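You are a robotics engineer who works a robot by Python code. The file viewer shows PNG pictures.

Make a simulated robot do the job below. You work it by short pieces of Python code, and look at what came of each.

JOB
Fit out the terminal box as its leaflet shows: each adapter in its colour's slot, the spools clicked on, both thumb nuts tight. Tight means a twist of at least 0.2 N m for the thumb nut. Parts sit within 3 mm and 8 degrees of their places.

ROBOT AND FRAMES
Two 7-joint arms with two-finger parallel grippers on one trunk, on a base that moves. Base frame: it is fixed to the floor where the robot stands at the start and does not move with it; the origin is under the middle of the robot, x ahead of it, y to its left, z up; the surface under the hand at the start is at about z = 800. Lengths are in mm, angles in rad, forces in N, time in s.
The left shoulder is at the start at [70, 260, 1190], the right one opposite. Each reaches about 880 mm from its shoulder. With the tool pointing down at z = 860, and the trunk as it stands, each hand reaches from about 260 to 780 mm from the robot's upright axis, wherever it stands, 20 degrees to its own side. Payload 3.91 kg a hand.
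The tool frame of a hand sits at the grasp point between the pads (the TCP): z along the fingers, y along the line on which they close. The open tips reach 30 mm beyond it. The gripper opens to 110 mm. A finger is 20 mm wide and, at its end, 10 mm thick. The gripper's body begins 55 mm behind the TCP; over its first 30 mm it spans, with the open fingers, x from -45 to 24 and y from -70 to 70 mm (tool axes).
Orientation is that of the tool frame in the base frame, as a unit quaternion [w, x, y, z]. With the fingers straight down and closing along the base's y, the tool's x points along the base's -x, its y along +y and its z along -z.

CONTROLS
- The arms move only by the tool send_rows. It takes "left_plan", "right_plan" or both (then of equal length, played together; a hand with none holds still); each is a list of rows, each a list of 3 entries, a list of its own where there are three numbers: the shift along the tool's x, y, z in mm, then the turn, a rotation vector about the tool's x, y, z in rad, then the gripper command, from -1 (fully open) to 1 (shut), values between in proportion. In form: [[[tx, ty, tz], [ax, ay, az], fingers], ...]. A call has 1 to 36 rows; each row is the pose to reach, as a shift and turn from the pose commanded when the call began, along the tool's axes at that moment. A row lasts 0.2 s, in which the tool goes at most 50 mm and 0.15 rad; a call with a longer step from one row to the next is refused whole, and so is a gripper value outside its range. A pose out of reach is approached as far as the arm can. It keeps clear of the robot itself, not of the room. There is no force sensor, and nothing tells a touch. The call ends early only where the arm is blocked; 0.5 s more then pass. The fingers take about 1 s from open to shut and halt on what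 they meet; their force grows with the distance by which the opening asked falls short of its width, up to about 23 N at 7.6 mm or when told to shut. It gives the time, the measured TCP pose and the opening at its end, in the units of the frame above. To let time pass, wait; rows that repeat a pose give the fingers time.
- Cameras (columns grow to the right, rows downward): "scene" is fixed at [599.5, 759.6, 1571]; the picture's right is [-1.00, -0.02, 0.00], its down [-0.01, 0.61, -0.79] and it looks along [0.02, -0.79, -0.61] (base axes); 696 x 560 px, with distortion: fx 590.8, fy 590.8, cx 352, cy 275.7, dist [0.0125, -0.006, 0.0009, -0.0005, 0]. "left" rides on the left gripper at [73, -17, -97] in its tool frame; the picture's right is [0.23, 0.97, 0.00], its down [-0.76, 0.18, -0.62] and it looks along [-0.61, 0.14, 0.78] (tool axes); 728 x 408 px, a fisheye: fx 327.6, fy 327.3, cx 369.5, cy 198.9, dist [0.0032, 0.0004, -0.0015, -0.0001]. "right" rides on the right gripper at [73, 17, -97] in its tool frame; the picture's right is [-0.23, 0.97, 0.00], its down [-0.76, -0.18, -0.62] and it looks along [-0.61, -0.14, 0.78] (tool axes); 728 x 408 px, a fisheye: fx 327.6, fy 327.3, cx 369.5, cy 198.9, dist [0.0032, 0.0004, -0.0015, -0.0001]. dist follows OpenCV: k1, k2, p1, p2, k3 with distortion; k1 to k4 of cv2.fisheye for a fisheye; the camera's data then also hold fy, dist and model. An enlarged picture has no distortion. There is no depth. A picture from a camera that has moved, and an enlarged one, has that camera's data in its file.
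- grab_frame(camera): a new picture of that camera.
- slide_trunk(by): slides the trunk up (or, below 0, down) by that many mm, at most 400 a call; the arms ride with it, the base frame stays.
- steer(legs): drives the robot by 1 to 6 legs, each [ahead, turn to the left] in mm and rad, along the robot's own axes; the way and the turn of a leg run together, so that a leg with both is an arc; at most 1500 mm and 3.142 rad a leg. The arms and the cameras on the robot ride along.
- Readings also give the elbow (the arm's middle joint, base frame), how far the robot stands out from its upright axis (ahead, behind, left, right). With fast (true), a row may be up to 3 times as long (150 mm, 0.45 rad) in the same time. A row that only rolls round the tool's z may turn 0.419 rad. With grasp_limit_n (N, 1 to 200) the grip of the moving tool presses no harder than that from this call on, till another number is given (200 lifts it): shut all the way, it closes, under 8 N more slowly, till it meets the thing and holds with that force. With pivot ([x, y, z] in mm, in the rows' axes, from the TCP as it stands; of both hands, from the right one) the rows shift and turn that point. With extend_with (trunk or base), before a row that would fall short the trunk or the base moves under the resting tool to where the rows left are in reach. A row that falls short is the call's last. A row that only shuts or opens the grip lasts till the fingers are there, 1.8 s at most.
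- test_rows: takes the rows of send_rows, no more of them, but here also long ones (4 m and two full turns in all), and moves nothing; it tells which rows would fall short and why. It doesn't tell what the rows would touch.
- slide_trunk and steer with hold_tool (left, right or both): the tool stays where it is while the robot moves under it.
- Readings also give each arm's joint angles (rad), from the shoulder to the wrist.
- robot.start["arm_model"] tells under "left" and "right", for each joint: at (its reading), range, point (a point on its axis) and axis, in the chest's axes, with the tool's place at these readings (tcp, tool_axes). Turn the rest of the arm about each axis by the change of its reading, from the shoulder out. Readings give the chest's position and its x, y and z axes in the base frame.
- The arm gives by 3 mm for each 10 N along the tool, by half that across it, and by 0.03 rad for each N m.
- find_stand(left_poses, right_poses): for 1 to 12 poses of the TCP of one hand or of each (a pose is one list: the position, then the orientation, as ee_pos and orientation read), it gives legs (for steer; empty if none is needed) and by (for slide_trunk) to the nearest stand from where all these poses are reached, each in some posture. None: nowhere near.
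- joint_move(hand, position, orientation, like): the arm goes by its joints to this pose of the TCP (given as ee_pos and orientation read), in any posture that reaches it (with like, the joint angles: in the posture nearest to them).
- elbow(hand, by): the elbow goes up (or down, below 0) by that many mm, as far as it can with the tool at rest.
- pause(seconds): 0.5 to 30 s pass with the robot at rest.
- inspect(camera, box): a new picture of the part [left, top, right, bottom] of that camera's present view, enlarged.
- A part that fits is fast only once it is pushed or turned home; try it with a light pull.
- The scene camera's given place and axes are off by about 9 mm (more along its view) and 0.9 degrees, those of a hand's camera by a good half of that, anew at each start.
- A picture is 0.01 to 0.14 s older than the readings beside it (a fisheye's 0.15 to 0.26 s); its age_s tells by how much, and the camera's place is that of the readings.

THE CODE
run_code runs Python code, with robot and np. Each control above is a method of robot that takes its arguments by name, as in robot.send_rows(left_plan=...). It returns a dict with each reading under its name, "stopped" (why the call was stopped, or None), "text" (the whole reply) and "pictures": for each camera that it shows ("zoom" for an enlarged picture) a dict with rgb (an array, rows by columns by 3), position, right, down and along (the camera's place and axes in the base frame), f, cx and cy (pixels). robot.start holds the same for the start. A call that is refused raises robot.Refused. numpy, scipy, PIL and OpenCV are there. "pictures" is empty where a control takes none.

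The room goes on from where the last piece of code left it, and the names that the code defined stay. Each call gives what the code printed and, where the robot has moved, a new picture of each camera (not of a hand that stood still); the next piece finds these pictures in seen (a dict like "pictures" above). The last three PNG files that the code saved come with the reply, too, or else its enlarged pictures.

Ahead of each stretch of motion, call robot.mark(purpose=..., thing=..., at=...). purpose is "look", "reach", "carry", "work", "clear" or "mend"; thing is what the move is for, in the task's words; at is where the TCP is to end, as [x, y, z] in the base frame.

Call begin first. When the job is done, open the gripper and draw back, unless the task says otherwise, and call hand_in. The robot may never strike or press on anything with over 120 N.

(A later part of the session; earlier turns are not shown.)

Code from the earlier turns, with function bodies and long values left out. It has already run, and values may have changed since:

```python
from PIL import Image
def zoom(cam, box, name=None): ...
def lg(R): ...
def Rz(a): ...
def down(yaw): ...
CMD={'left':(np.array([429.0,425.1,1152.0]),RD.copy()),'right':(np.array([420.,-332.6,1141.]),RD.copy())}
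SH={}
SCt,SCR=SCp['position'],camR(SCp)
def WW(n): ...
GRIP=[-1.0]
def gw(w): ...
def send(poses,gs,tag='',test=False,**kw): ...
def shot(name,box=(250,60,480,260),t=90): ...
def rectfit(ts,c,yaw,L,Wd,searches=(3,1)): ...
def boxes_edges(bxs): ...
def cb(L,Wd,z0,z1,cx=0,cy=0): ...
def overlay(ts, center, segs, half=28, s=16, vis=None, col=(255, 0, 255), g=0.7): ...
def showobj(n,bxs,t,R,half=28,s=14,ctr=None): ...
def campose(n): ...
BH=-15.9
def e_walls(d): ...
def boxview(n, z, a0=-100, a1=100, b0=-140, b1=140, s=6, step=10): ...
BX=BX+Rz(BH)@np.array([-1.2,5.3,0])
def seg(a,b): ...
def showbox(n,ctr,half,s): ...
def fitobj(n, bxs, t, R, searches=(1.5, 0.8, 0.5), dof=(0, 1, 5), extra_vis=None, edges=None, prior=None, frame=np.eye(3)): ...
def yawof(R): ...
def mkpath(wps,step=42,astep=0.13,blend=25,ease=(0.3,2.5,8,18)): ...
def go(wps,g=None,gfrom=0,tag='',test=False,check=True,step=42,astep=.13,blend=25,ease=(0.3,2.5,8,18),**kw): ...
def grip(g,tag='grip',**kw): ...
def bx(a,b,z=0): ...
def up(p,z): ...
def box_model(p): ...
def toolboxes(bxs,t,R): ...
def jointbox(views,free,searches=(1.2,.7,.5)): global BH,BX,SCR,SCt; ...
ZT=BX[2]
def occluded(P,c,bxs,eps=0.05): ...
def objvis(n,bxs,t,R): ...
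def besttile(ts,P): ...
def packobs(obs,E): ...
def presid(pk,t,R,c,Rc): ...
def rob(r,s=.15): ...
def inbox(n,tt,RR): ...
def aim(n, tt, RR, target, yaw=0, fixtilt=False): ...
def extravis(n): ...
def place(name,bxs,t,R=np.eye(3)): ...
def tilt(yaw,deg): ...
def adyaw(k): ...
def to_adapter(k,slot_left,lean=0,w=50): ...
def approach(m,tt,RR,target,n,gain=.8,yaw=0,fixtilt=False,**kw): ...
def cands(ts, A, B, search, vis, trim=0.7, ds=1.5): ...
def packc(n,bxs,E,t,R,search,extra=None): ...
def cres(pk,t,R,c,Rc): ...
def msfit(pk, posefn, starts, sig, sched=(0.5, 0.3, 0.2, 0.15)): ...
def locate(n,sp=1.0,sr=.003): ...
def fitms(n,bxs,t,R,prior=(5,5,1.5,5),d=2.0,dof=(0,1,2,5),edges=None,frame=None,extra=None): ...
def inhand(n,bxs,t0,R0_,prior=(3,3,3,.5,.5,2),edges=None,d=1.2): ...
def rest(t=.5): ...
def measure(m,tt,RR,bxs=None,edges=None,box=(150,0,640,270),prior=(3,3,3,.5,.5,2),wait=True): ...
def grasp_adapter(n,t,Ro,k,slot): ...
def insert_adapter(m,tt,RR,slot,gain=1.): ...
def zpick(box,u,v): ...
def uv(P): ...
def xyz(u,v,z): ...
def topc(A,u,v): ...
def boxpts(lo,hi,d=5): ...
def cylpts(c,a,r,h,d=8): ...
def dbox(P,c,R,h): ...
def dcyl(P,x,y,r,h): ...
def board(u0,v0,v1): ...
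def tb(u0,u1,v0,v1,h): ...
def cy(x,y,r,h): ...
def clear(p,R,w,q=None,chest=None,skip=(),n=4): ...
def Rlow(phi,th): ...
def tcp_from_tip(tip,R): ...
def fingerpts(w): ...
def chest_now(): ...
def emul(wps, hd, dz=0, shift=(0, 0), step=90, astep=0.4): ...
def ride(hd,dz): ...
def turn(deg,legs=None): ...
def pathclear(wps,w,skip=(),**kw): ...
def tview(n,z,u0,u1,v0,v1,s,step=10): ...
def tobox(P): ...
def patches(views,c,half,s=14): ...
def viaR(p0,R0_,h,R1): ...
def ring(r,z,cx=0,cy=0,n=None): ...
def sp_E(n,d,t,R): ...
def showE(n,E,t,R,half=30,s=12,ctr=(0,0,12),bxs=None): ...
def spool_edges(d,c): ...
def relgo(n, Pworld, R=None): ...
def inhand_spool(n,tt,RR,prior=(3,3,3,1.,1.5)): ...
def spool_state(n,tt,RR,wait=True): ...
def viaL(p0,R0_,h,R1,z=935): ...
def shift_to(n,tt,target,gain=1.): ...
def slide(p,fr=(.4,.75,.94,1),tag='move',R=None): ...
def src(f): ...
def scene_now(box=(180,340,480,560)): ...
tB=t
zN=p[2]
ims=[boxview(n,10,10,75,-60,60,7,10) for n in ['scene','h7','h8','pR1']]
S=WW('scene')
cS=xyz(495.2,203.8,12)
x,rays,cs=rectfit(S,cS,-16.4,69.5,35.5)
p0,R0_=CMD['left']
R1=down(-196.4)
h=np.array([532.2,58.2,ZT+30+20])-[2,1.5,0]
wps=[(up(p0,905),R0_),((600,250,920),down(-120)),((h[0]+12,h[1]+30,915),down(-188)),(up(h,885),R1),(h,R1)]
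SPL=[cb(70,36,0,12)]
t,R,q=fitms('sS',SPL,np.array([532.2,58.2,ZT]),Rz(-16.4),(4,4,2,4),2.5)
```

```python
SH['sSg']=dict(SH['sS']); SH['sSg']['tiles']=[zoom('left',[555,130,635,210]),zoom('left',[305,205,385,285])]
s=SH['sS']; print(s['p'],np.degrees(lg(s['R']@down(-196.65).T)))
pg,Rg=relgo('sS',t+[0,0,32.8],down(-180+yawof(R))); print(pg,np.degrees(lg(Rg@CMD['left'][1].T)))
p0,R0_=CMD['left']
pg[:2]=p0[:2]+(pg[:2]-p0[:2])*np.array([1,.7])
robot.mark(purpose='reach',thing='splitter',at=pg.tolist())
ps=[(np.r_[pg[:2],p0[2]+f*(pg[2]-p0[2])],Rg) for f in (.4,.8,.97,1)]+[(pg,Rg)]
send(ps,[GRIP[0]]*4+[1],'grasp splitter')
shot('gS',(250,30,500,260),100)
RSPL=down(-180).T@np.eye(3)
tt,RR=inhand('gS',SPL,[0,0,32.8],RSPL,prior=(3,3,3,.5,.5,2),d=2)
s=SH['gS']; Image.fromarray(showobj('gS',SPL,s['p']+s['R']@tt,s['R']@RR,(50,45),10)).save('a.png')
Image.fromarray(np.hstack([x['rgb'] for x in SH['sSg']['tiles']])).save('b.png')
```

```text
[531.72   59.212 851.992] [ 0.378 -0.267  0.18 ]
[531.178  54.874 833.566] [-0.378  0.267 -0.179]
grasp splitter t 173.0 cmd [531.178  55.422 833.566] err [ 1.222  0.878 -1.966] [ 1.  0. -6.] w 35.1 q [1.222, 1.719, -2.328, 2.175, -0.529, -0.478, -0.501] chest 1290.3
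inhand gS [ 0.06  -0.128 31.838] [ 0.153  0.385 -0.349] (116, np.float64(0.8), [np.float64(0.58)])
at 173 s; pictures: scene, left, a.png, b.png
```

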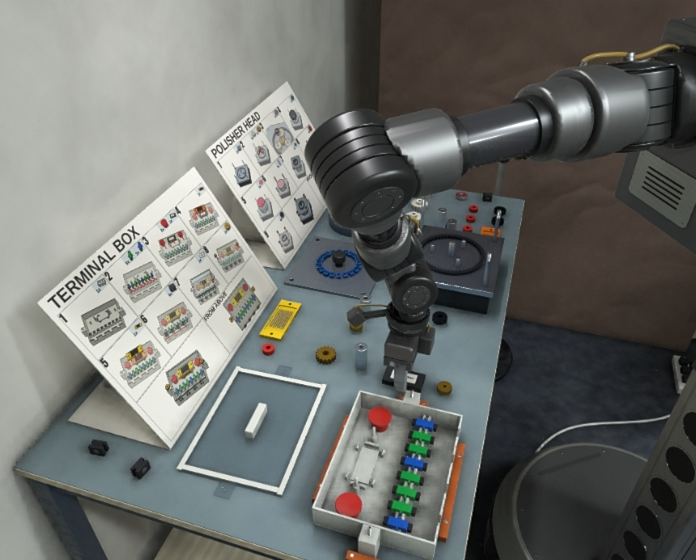

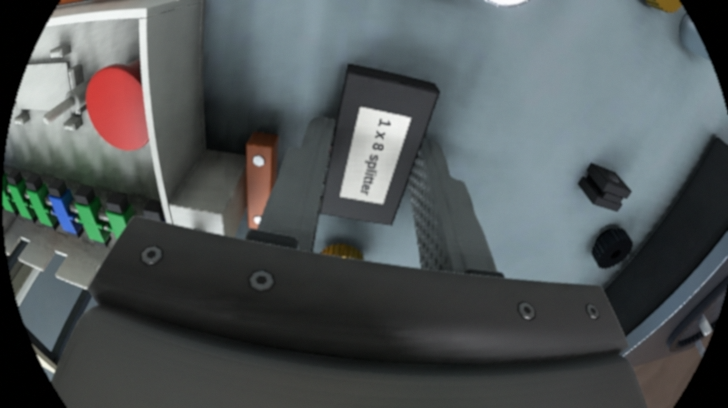

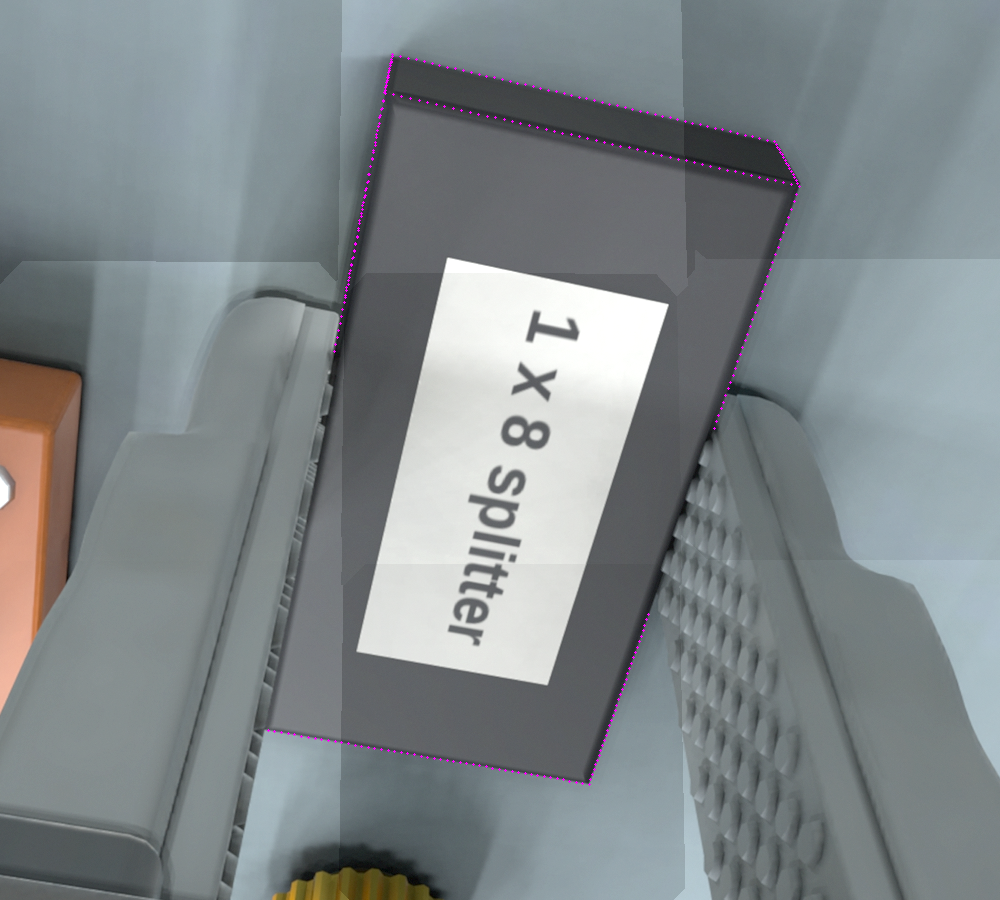

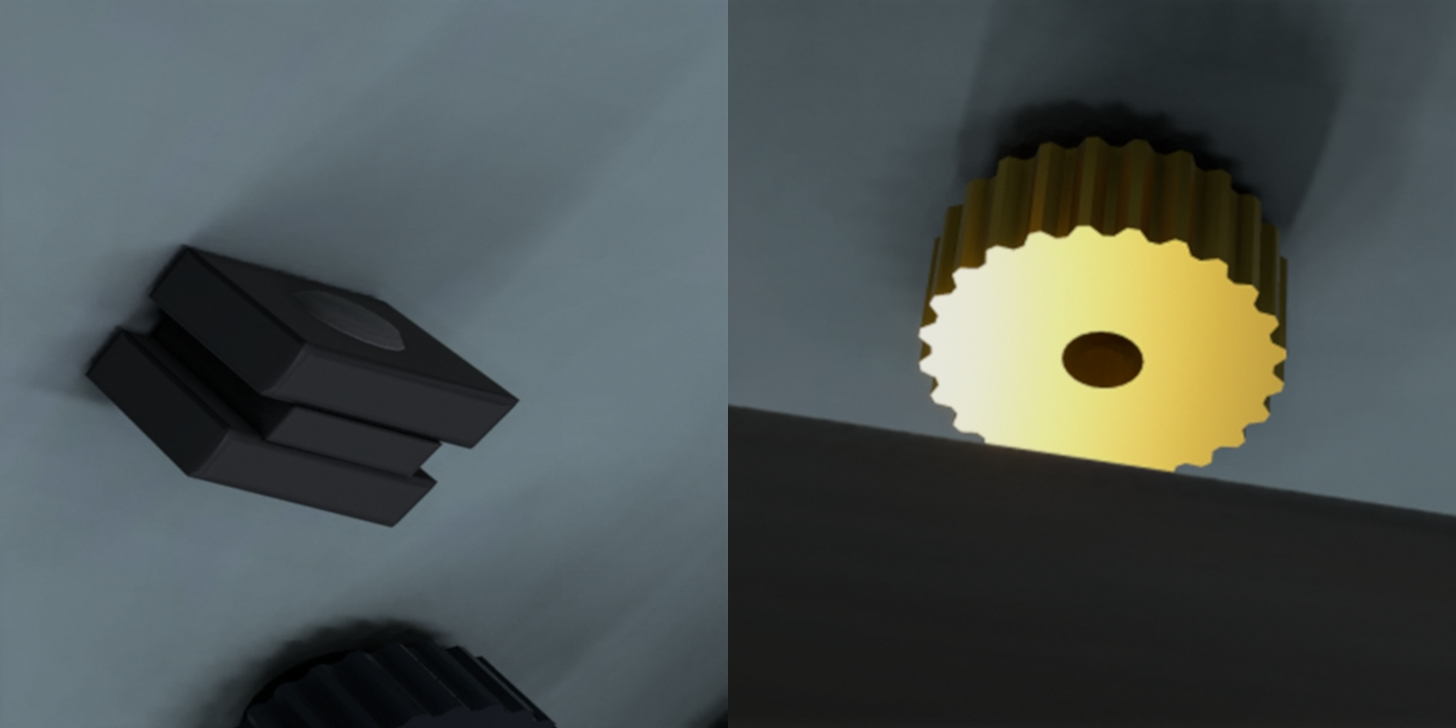

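```python
p0,R0_=CMD['left']; R1=down(BH-90)
h=bx(42,0,16)+[0,0,tt[2]]-[2.0,2.0,0]
wps=[(up(p0,900),R0_),((p0[0]+10,p0[1]+30,918),down(-185)),(up(h,915)+[-8,-20,0],down(-110)),(up(h,890),R1),(h,R1)]
robot.mark(purpose='carry',thing='splitter',at=h.tolist())
go(wps,tag='to pocket',blend=25,step=45)
def inbox2(n,tt,RR,yaw):
    s=SH[n]; p=tobox(s['p']+s['R']@tt); Q=Rz(BH).T@s['R']@RR@Rz(-yaw)
    if Q[0,0]<0: Q=Q@Rz(180)
    return p,np.degrees(lg(Q))
def meas2(n,tt,RR,bxs,yaw,edges=None,box=(110,0,640,280),prior=(3,3,3,.5,.5,2),wait=True,half=(50,45),sc=8,ctr=None,d=1.2):
    if wait: rest()
    shot(n,box,100); tt,RR=inhand(n,bxs,tt,RR,prior=prior,edges=edges,d=d); locate(n); b,w=inbox2(n,tt,RR,yaw); print('in box',b,'deg',w)
    s=SH[n]; t=s['p']+s['R']@tt; R=s['R']@RR
    E=boxes_edges(bxs) if edges is None else edges
    Image.fromarray(np.hstack([showE(n,E,t,R,half,sc,(0,0,5),bxs),showbox(n,b if ctr is None else ctr,(60,half[1]),sc)])).save('a.png')
    return n,tt,RR
H=meas2('pS1',tt,RR,SPL,90)
```

```text
to pocket t 177.3 cmd [595.334 232.912 850.282] err [ 3.266  1.188 -0.882] [0. 0. 0.] w 35.1 q [1.361, 2.18, -2.36, 1.847, -0.609, -0.108, 0.497] chest 1290.1
inhand pS1 [-0.158 -0.086 32.107] [-0.022  0.004 -0.035] (116, np.float64(0.71), [])
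locate pS1 vs reading [ 0.604 -0.151  0.36 ] [0.63  2.953 0.691] vs cmd [ 3.088  1.403 -0.062] [1.681 2.715 2.015] n 185 score 0.74 [np.float64(0.64)]
in box [43.024 -0.41  15.669] deg [0.44  0.308 0.498]
at 178 s; pictures: scene, left, a.png
```

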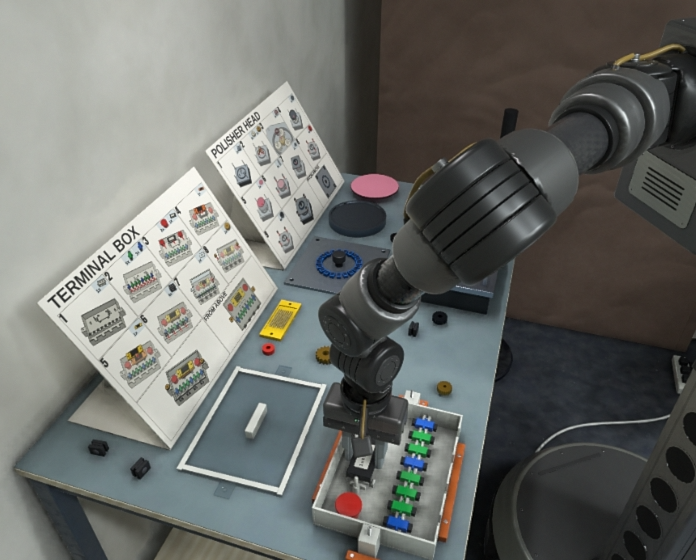

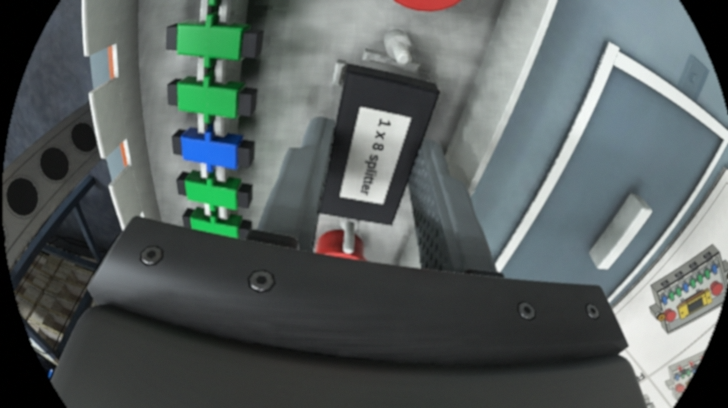

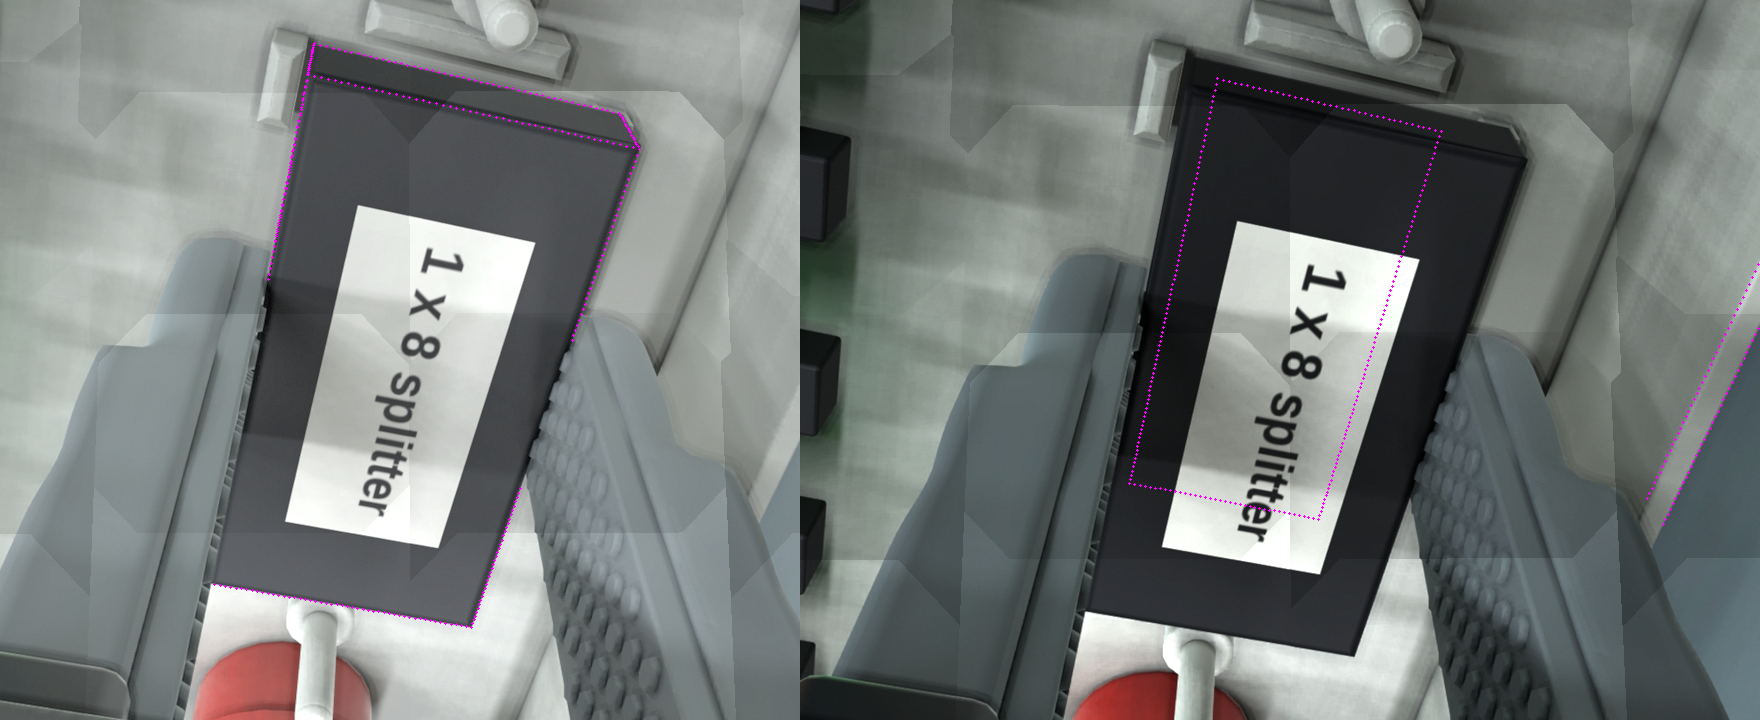

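```python
FB=[cb(24,4,3,10,42,s_*37.3) for s_ in(1,-1)]+[cb(4,10,3,10,42+a_*20.3,s_*27) for s_ in(1,-1) for a_ in(1,-1)]
def pinE(): return sum([ring(1.5,39.2,42,s_*46,5)+ring(5,20.3,42,s_*46,12) for s_ in(1,-1)],[])
def showF(n,ctr,half,sc):
    R=Rz(BH); E=boxes_edges(FB)+pinE()
    return overlay(WW(n),bx(*ctr),[(BX+R@a,BX+R@b) for a,b in E],half,sc,objvis(n,FB,BX,R),g=1.2)
Image.fromarray(np.hstack([showF('pS1',(42,38,15),(34,22),24)])).save('a.png')
Image.fromarray(np.hstack([showF('h7',(42,0,15),(50,50),10),showF('pR1',(42,-38,15),(34,50),10)])).save('b.png')
```

```text
at 178 s; pictures: a.png, b.png
```

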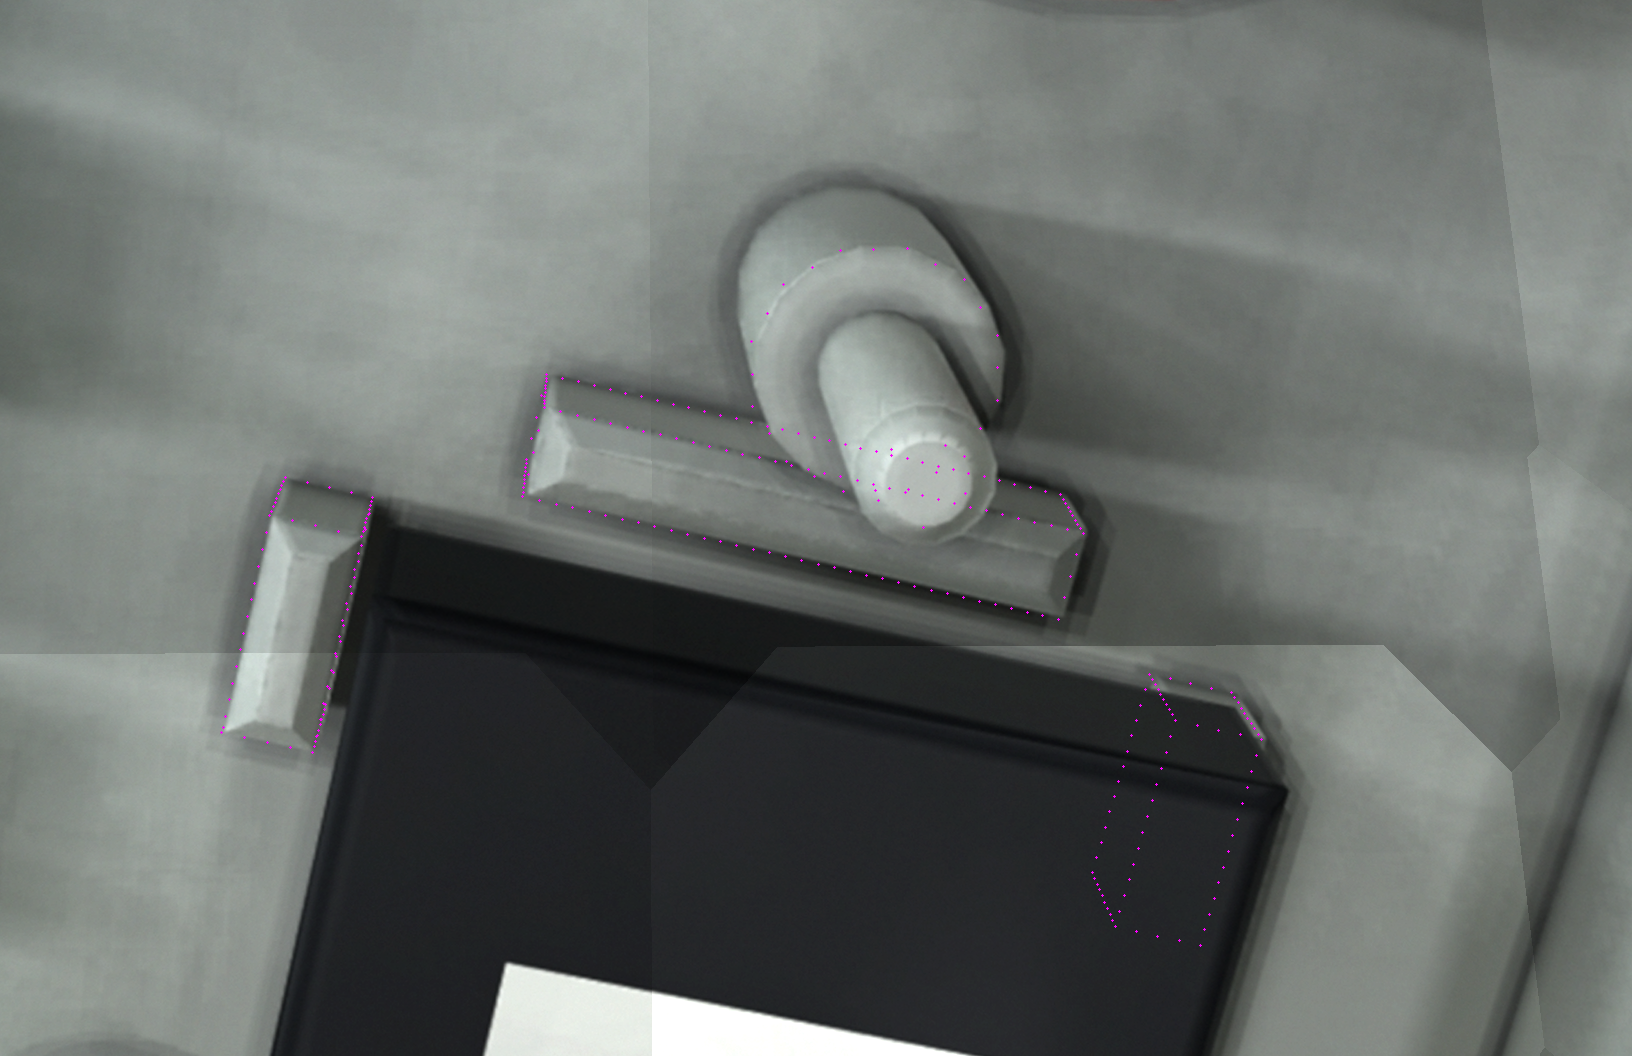

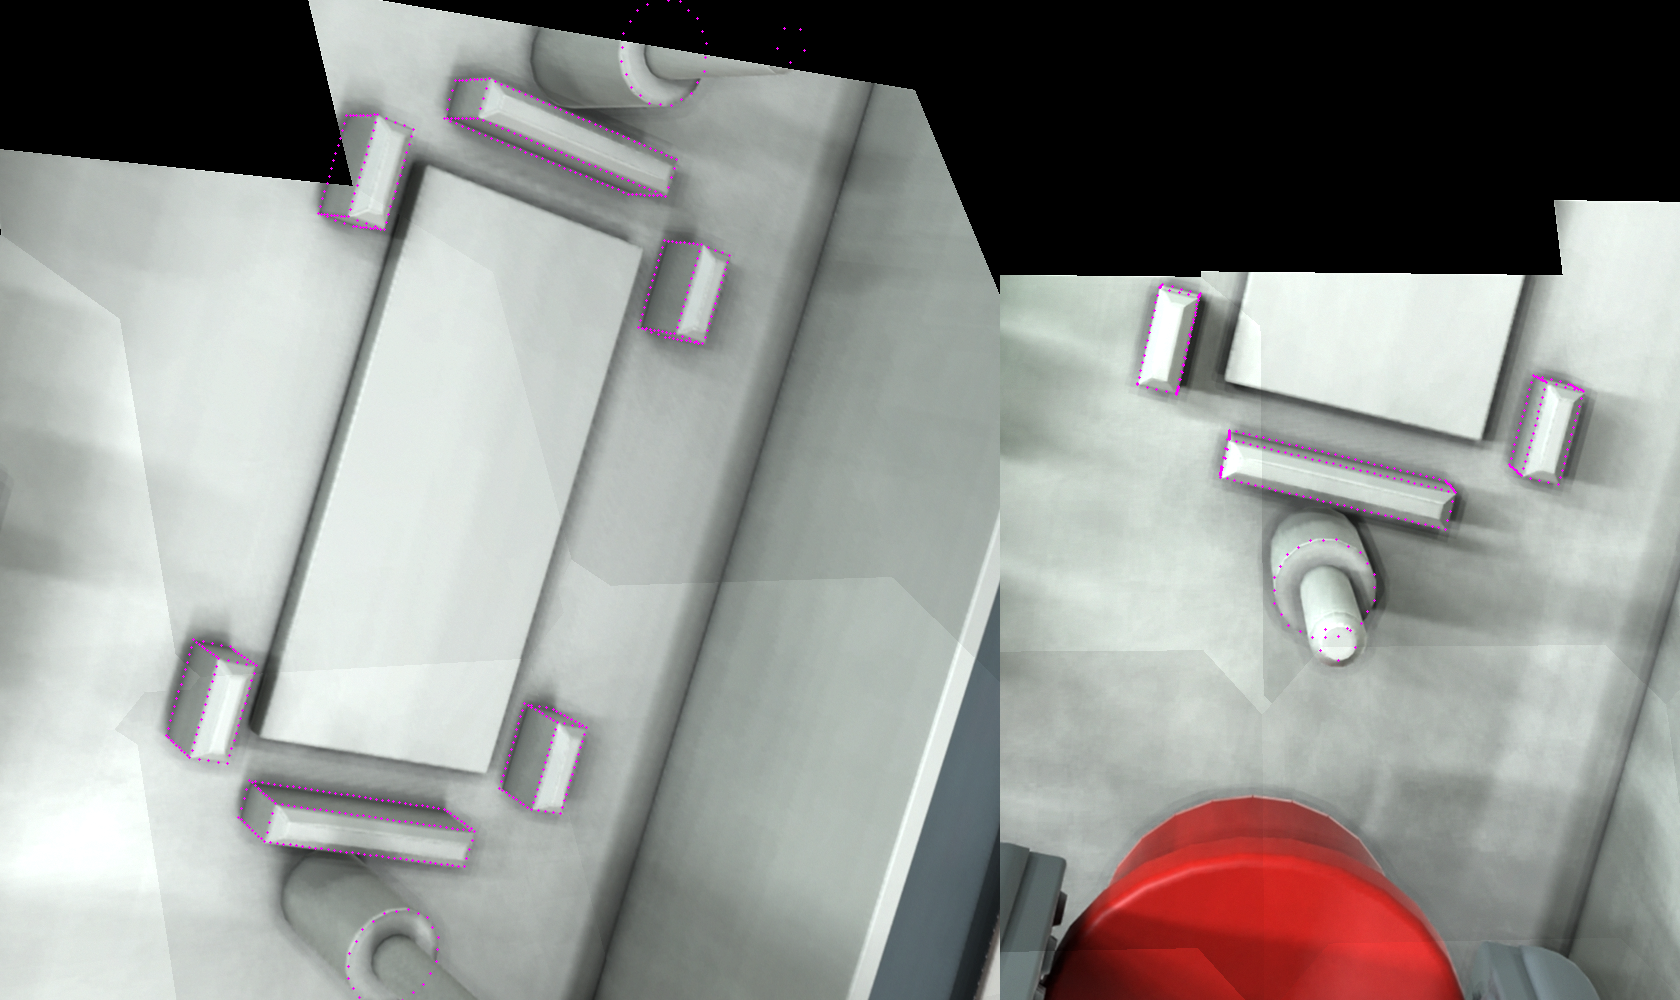

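```python
_box_model0=box_model
def box_model(P):
    B,E=_box_model0(P)
    return list(B)+FB,list(E)+boxes_edges(FB)+sum([ring(5,20.4,42,s_*46,12) for s_ in(1,-1)],[])
locate('pS1'); print(inbox2(*H,90))
def step_to(H,target,yaw,gain=.6,fixtilt=True,fr=(.4,.75,.94,1),tag='approach'):
    pa_,Ra=aim(H[0],H[1],H[2],target,yaw,fixtilt); p0=CMD['left'][0]; d=pa_-p0; print('move',d,np.degrees(lg(Ra@CMD['left'][1].T)))
    if np.linalg.norm(d[:2])>5: raise RuntimeError('far')
    pa_[:2]+=(gain-1)*d[:2]
    ps=[(np.r_[pa_[:2],p0[2]+f*d[2]],Ra) for f in fr]
    send(ps,[GRIP[0]]*len(ps),tag)
robot.mark(purpose='carry',thing='splitter',at=(bx(42,0,13)+[0,0,32]).tolist())
step_to(H,(42,0,13),90,.6,fr=(.5,.9,1))
H=meas2('pS2',H[1],H[2],SPL,90)
```

```text
locate pS1 vs reading [ 0.509 -0.224  0.378] [0.858 2.176 0.356] vs cmd [ 2.993  1.33  -0.044] [1.909 1.938 1.681] n 225 score 0.73 [np.float64(0.57)]
(array([42.975, -0.492, 15.687]), array([0.465, 0.268, 0.479]))
move [-0.878  1.028 -2.688] [-0.52  -0.133 -0.479]
approach t 178.9 cmd [594.807 233.529 847.594] err [ 2.393  2.671 -0.594] [ 3.  3. -3.] w 35.1 q [1.367, 2.183, -2.372, 1.84, -0.595, -0.099, 0.476] chest 1290.1
inhand pS2 [-0.156 -0.089 32.096] [-0.025  0.016 -0.015] (116, np.float64(0.8), [np.float64(0.58)])
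locate pS2 vs reading [ 0.402 -0.162  0.556] [0.133 2.966 0.499] vs cmd [2.393 1.87  0.564] [ 2.493  4.658 -1.416] n 202 score 0.75 [np.float64(0.6)]
in box [41.632  0.053 13.62 ] deg [ 0.004  0.134 -0.162]
at 179 s; pictures: scene, a.png
```

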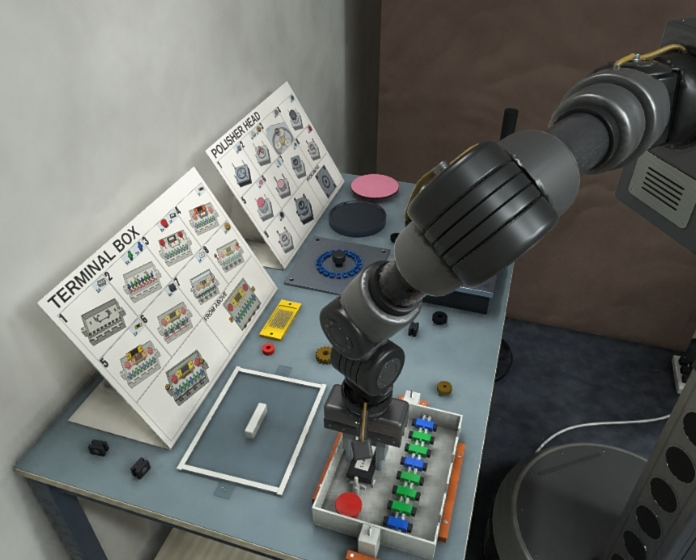

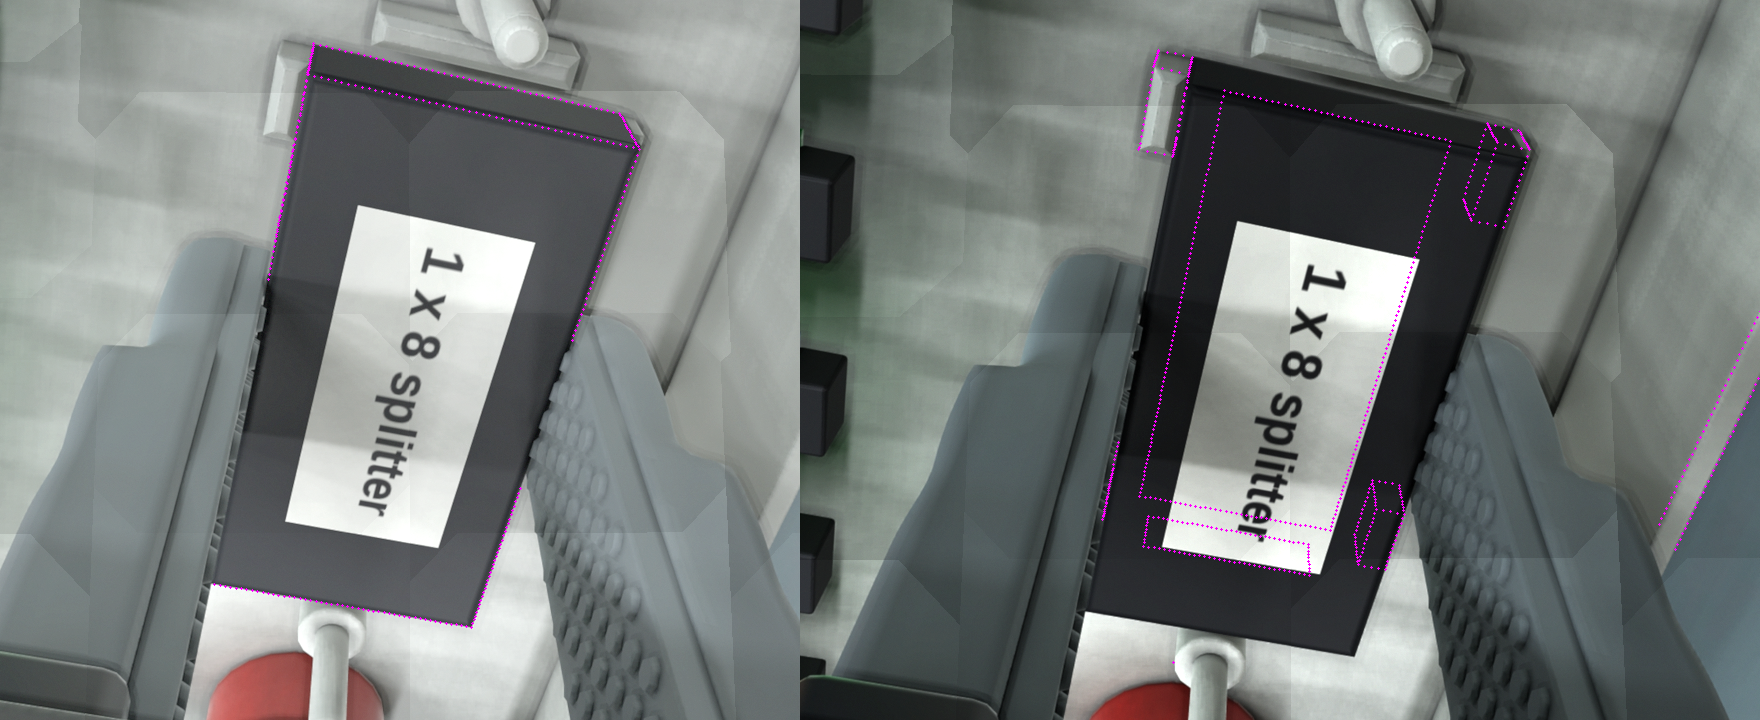

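```python
robot.mark(purpose='carry',thing='splitter into its pocket',at=(bx(42,0,6)+[0,0,32]).tolist())
step_to(H,(42,0,4.8),90,1.,fixtilt=False,fr=(.15,.45,.75,.95,1),tag='insert')
H=meas2('pS3',H[1],H[2],SPL,90)
```

```text
move [ 0.339 -0.15  -8.82 ] [ 0.    -0.     0.162]
insert t 180.5 cmd [595.146 233.379 838.774] err [2.354 2.321 0.426] [ 0.  1. -7.] w 35.1 q [1.419, 2.18, -2.414, 1.815, -0.599, -0.108, 0.461] chest 1293.2
inhand pS3 [ 0.389 -0.219 31.633] [ 0.01  -0.337  0.118] (114, np.float64(0.72), [])
locate pS3 vs reading [ 0.004 -0.366  0.336] [0.841 3.638 1.383] vs cmd [2.329 1.319 1.113] [ 3.187  4.879 -4.639] n 183 score 0.72 [np.float64(0.53)]
in box [41.95   0.021  5.808] deg [-0.297  0.169 -0.303]
at 181 s; pictures: scene, left, a.png
```

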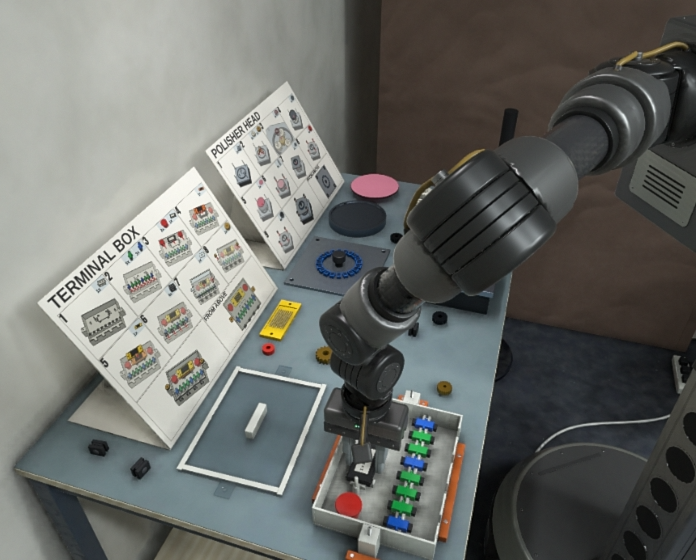

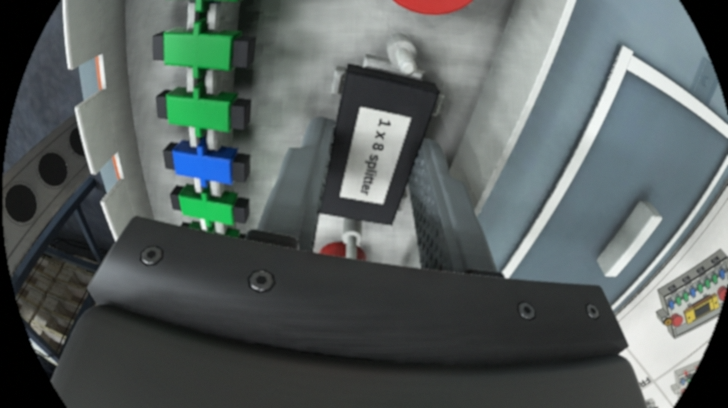

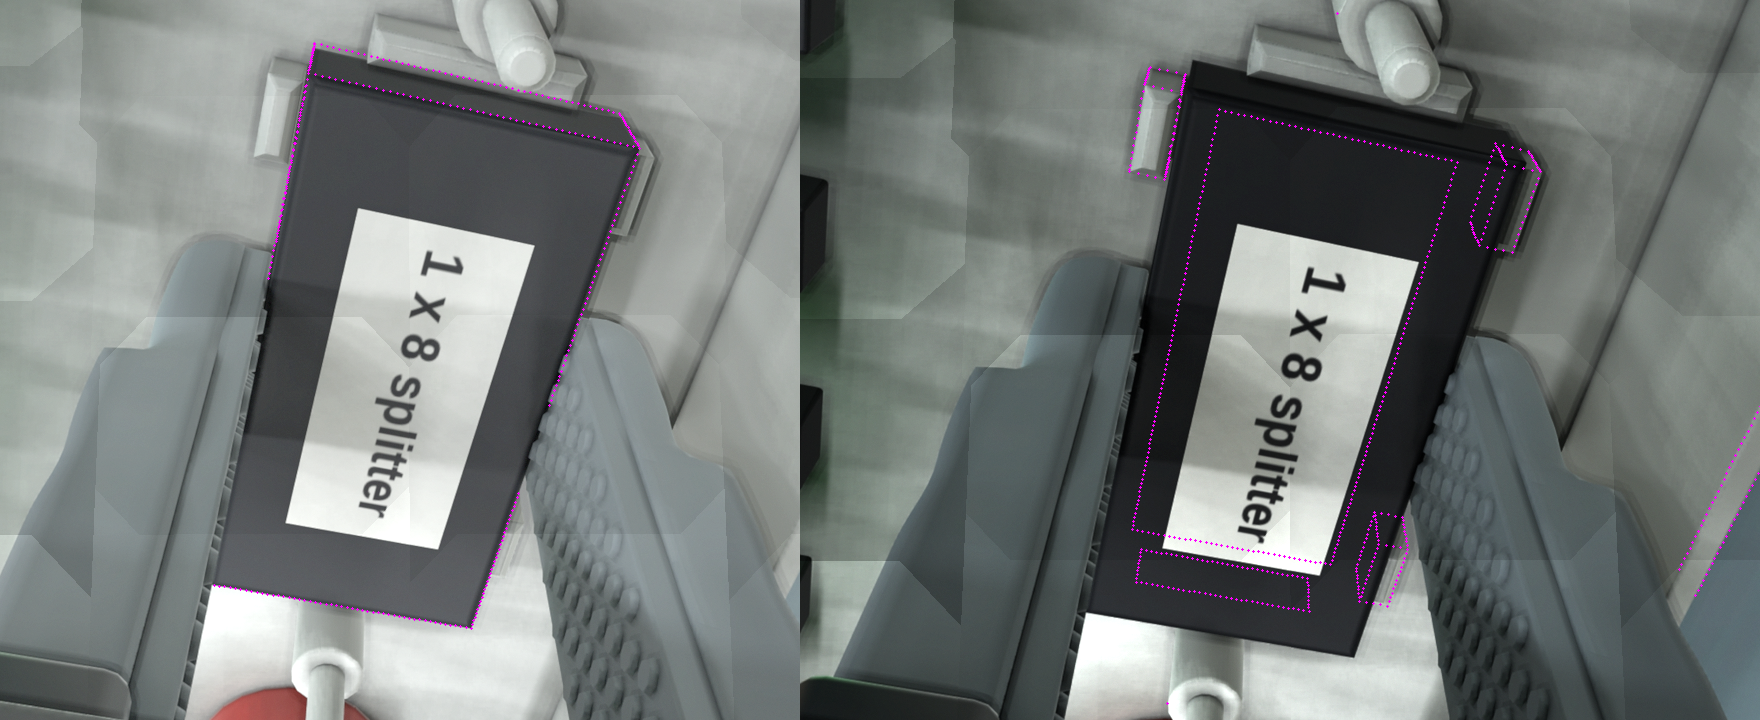

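```python
place('split',[cb(36,70,0,12)],[42,0,6])
# register the far shots to the table by the spool's fitted height
for n,dz in(('sB2',ZT-tB[2]),('sB3',None)):
    s=SH[n]
    if dz is None: dz=ZT+42.55-s['p0'][2]
    s['p']=s['p0']+[0,0,dz]; print(n,dz)
Image.fromarray(np.vstack([tview(n,8,380,445,-350,-215,10) for n in('sB2','sB3')])).save('a.png')
Image.fromarray(tview('scene',8,700,830,40,200,6)).save('b.png')
```

```text
sB2 0.8305612069048038
sB3 1.4243538186735805
at 181 s; pictures: a.png, b.png
```

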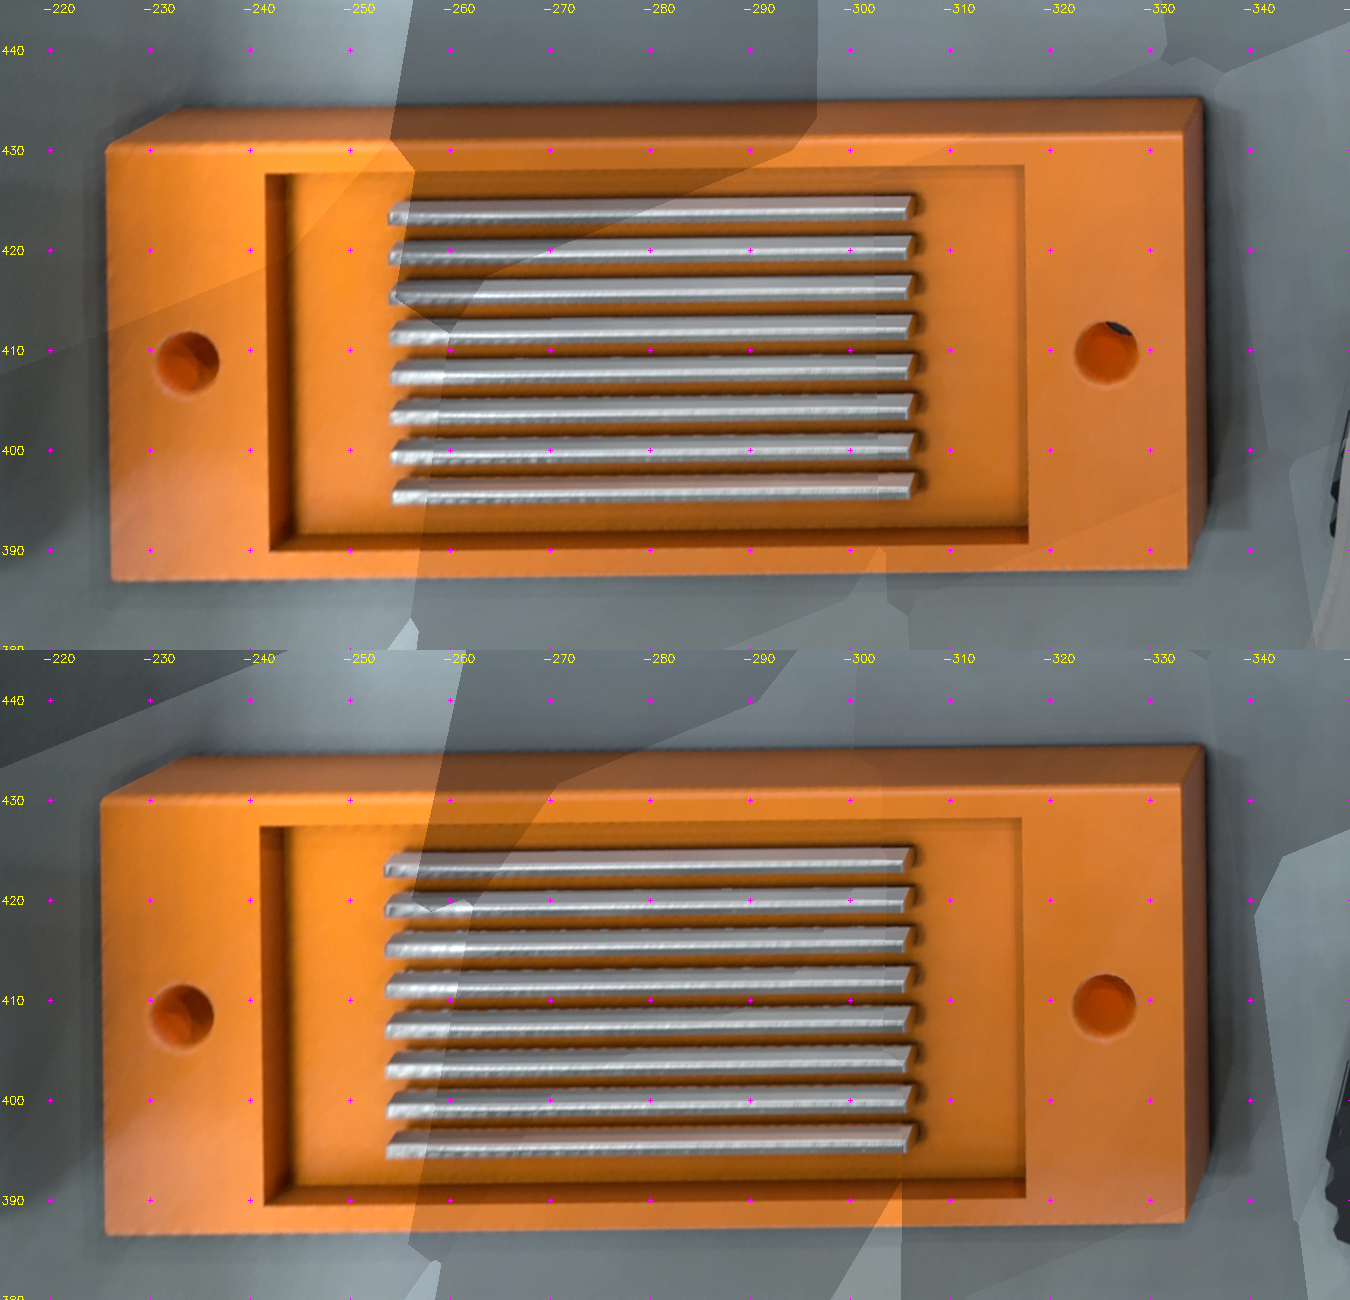

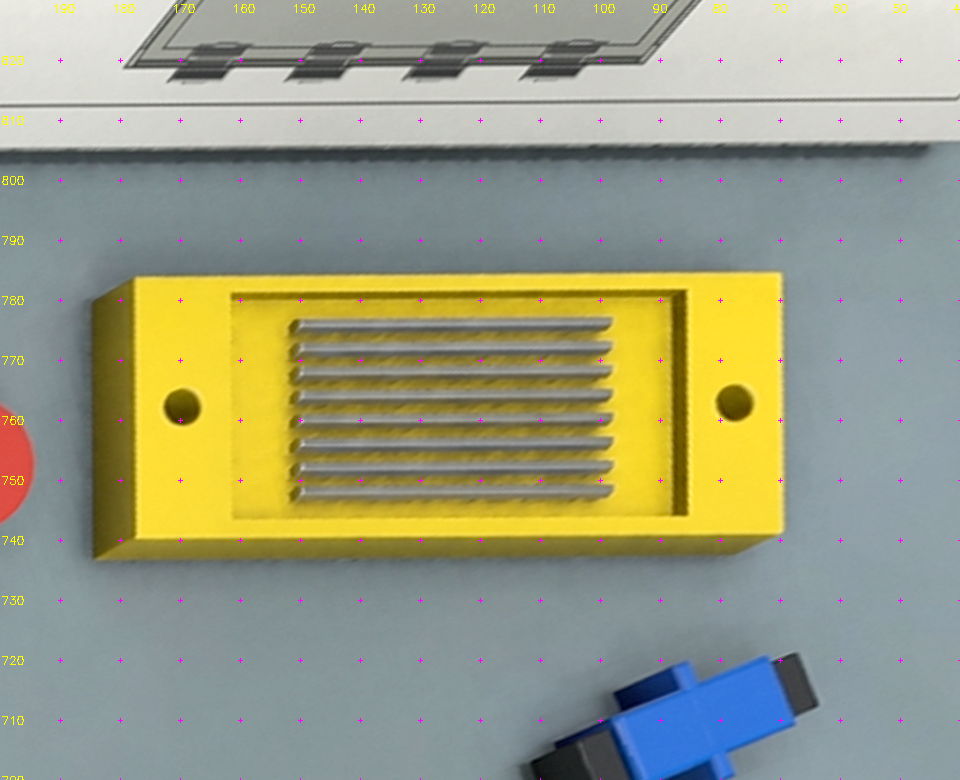

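```python
TRY=[cb(108,44,0,8)]
def rectE(L,Wd,z,cx=0,cy=0):
    P=[np.array([cx+a*L/2,cy+b*Wd/2,z]) for a,b in((1,1),(-1,1),(-1,-1),(1,-1))]; return [(P[i],P[(i+1)%4]) for i in range(4)]
TRE=boxes_edges(TRY)+rectE(76,38,8)+ring(3.2,8,46,0,9)+ring(3.2,8,-46,0,9)
for n in('sB2','sB3'):
    t,R,q=fitms(n,TRY,xyz(409.2,-279.4,0),Rz(-16.1+90.55),(3,3,1.5,3),1.5,edges=TRE); print(t,yawof(R),q)
tO=t; yO=yawof(R)
Image.fromarray(showE('sB3',TRE,t,R,(64,40),12,(0,0,5),TRY)).save('a.png')
p0,R0_=CMD['left']
h=tO+[0,0,30+20]-[0,1.4,-2.6]; R1=down(yO-360)
wps=[(up(p0,905),R0_),((612,100,930),down(-130)),((605,-150,940),down(-170)),((530,-400,940),down(-230)),((400,-440,935),down(-268)),(up(h,915)+[5,-15,0],down(yO-360+3)),(up(h,890),R1),(h,R1)]
go(wps,g=gw(58),test=True,blend=35,step=45); pathclear(wps,58,skip=('box',),blend=35,step=45)
```

```text
[ 315.301 -381.751  801.731] 74.59329909839059 (196, np.float64(0.8), [])
[ 315.36  -381.712  802.332] 74.60986344174012 (192, np.float64(0.8), [])
31 rows: every row is in reach
31 rows; least clearances [('rr1', 20.3), ('table', 22.5), ('sp3', 36.0), ('st4', 47.0), ('sp4', 47.7)] end q [ 1.261  0.402 -1.713  1.683 -1.338 -0.313 -0.932]
at 181 s; pictures: scene, a.png
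```

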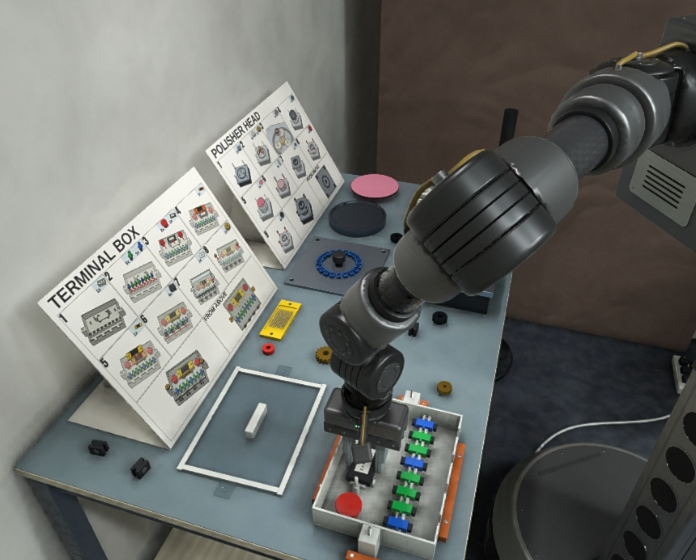

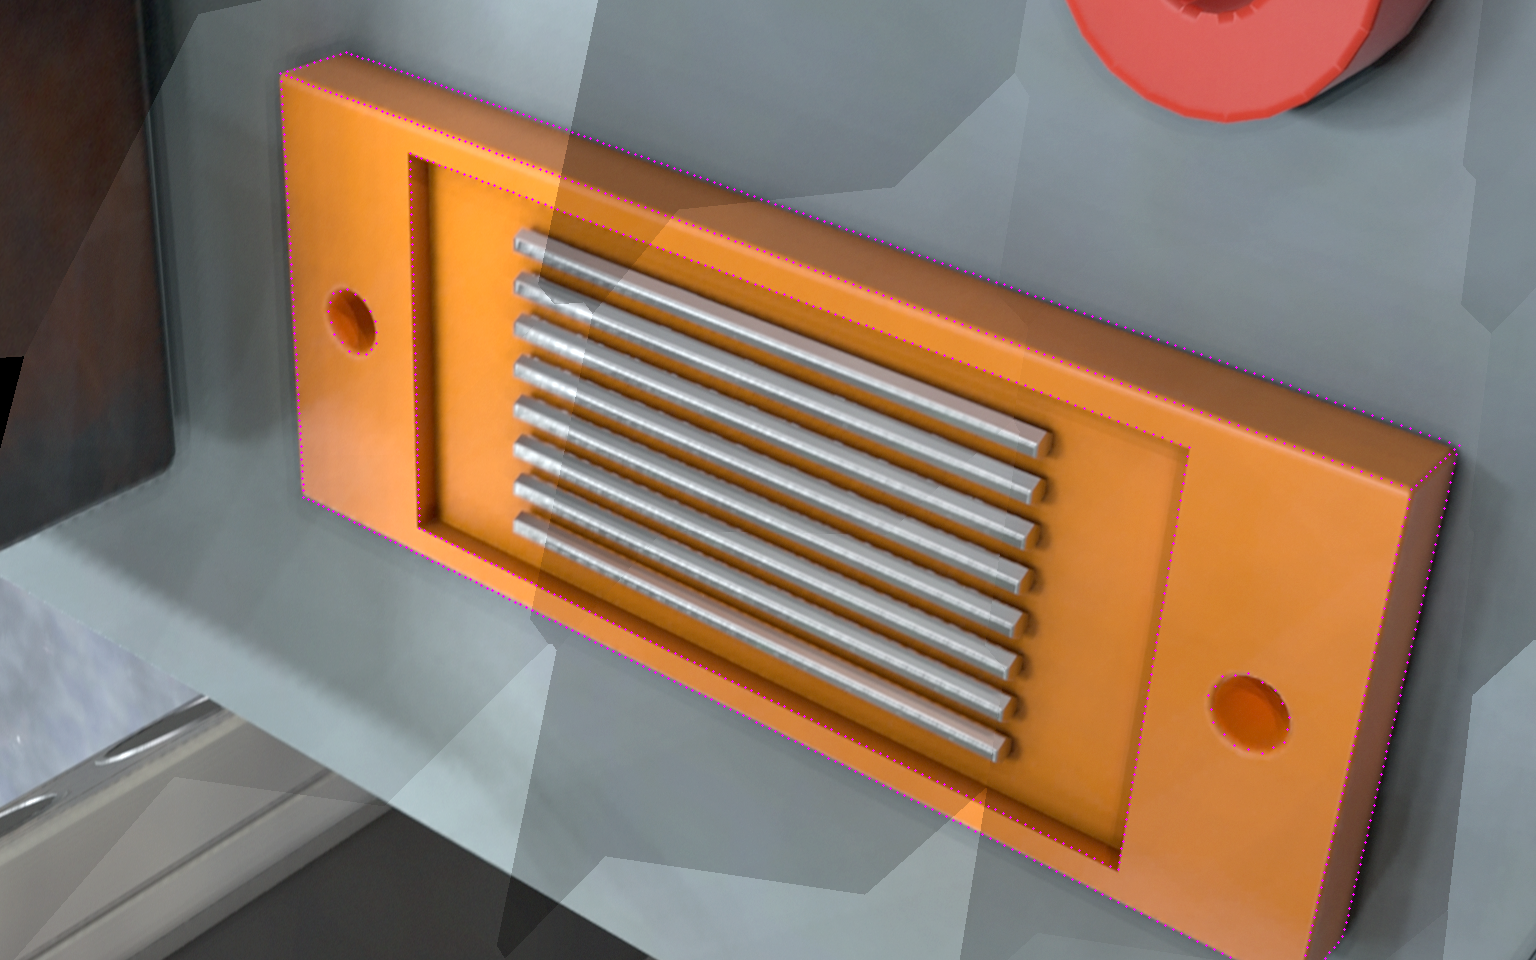

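```python
robot.mark(purpose='clear',thing='splitter',at=up(p0,905).tolist())
send([(p0+[0,0,.8],R0_)],[1],'ease') if False else None
grip(gw(45),'open')
robot.mark(purpose='reach',thing='orange tray',at=h.tolist())
go(wps,g=gw(58),gfrom=1.3,tag='to orange tray',blend=35,step=45)
rest(); shot('sO',(200,0,560,300),100)
t,R,q=fitms('sO',TRY,tO,Rz(yO),(4,4,2,4),2.5,edges=TRE); print(t,yawof(R),q,SH['sO']['p'])
Image.fromarray(showE('sO',TRE,t,R,(50,64),8,(0,0,5),TRY)).save('a.png')
```

```text
open t 181.8 cmd [595.146 233.379 838.774] err [2.554 2.021 0.026] [ 2.  2. -7.] w 45.2 q [1.421, 2.178, -2.416, 1.813, -0.599, -0.108, 0.461] chest 1293.2
to orange tray t 188.3 cmd [ 315.36  -383.112  854.932] err [ 0.34   2.112 -3.532] [ 4. -5. -4.] w 58.0 q [1.419, 0.351, -2.019, 1.71, -1.098, -0.206, -0.857] chest 1297.4
[ 315.389 -383.123  801.285] 74.44952536167078 (279, np.float64(0.81), [np.float64(0.59)]) [ 315.511 -381.211  852.013]
at 189 s; pictures: scene, left, a.png
```

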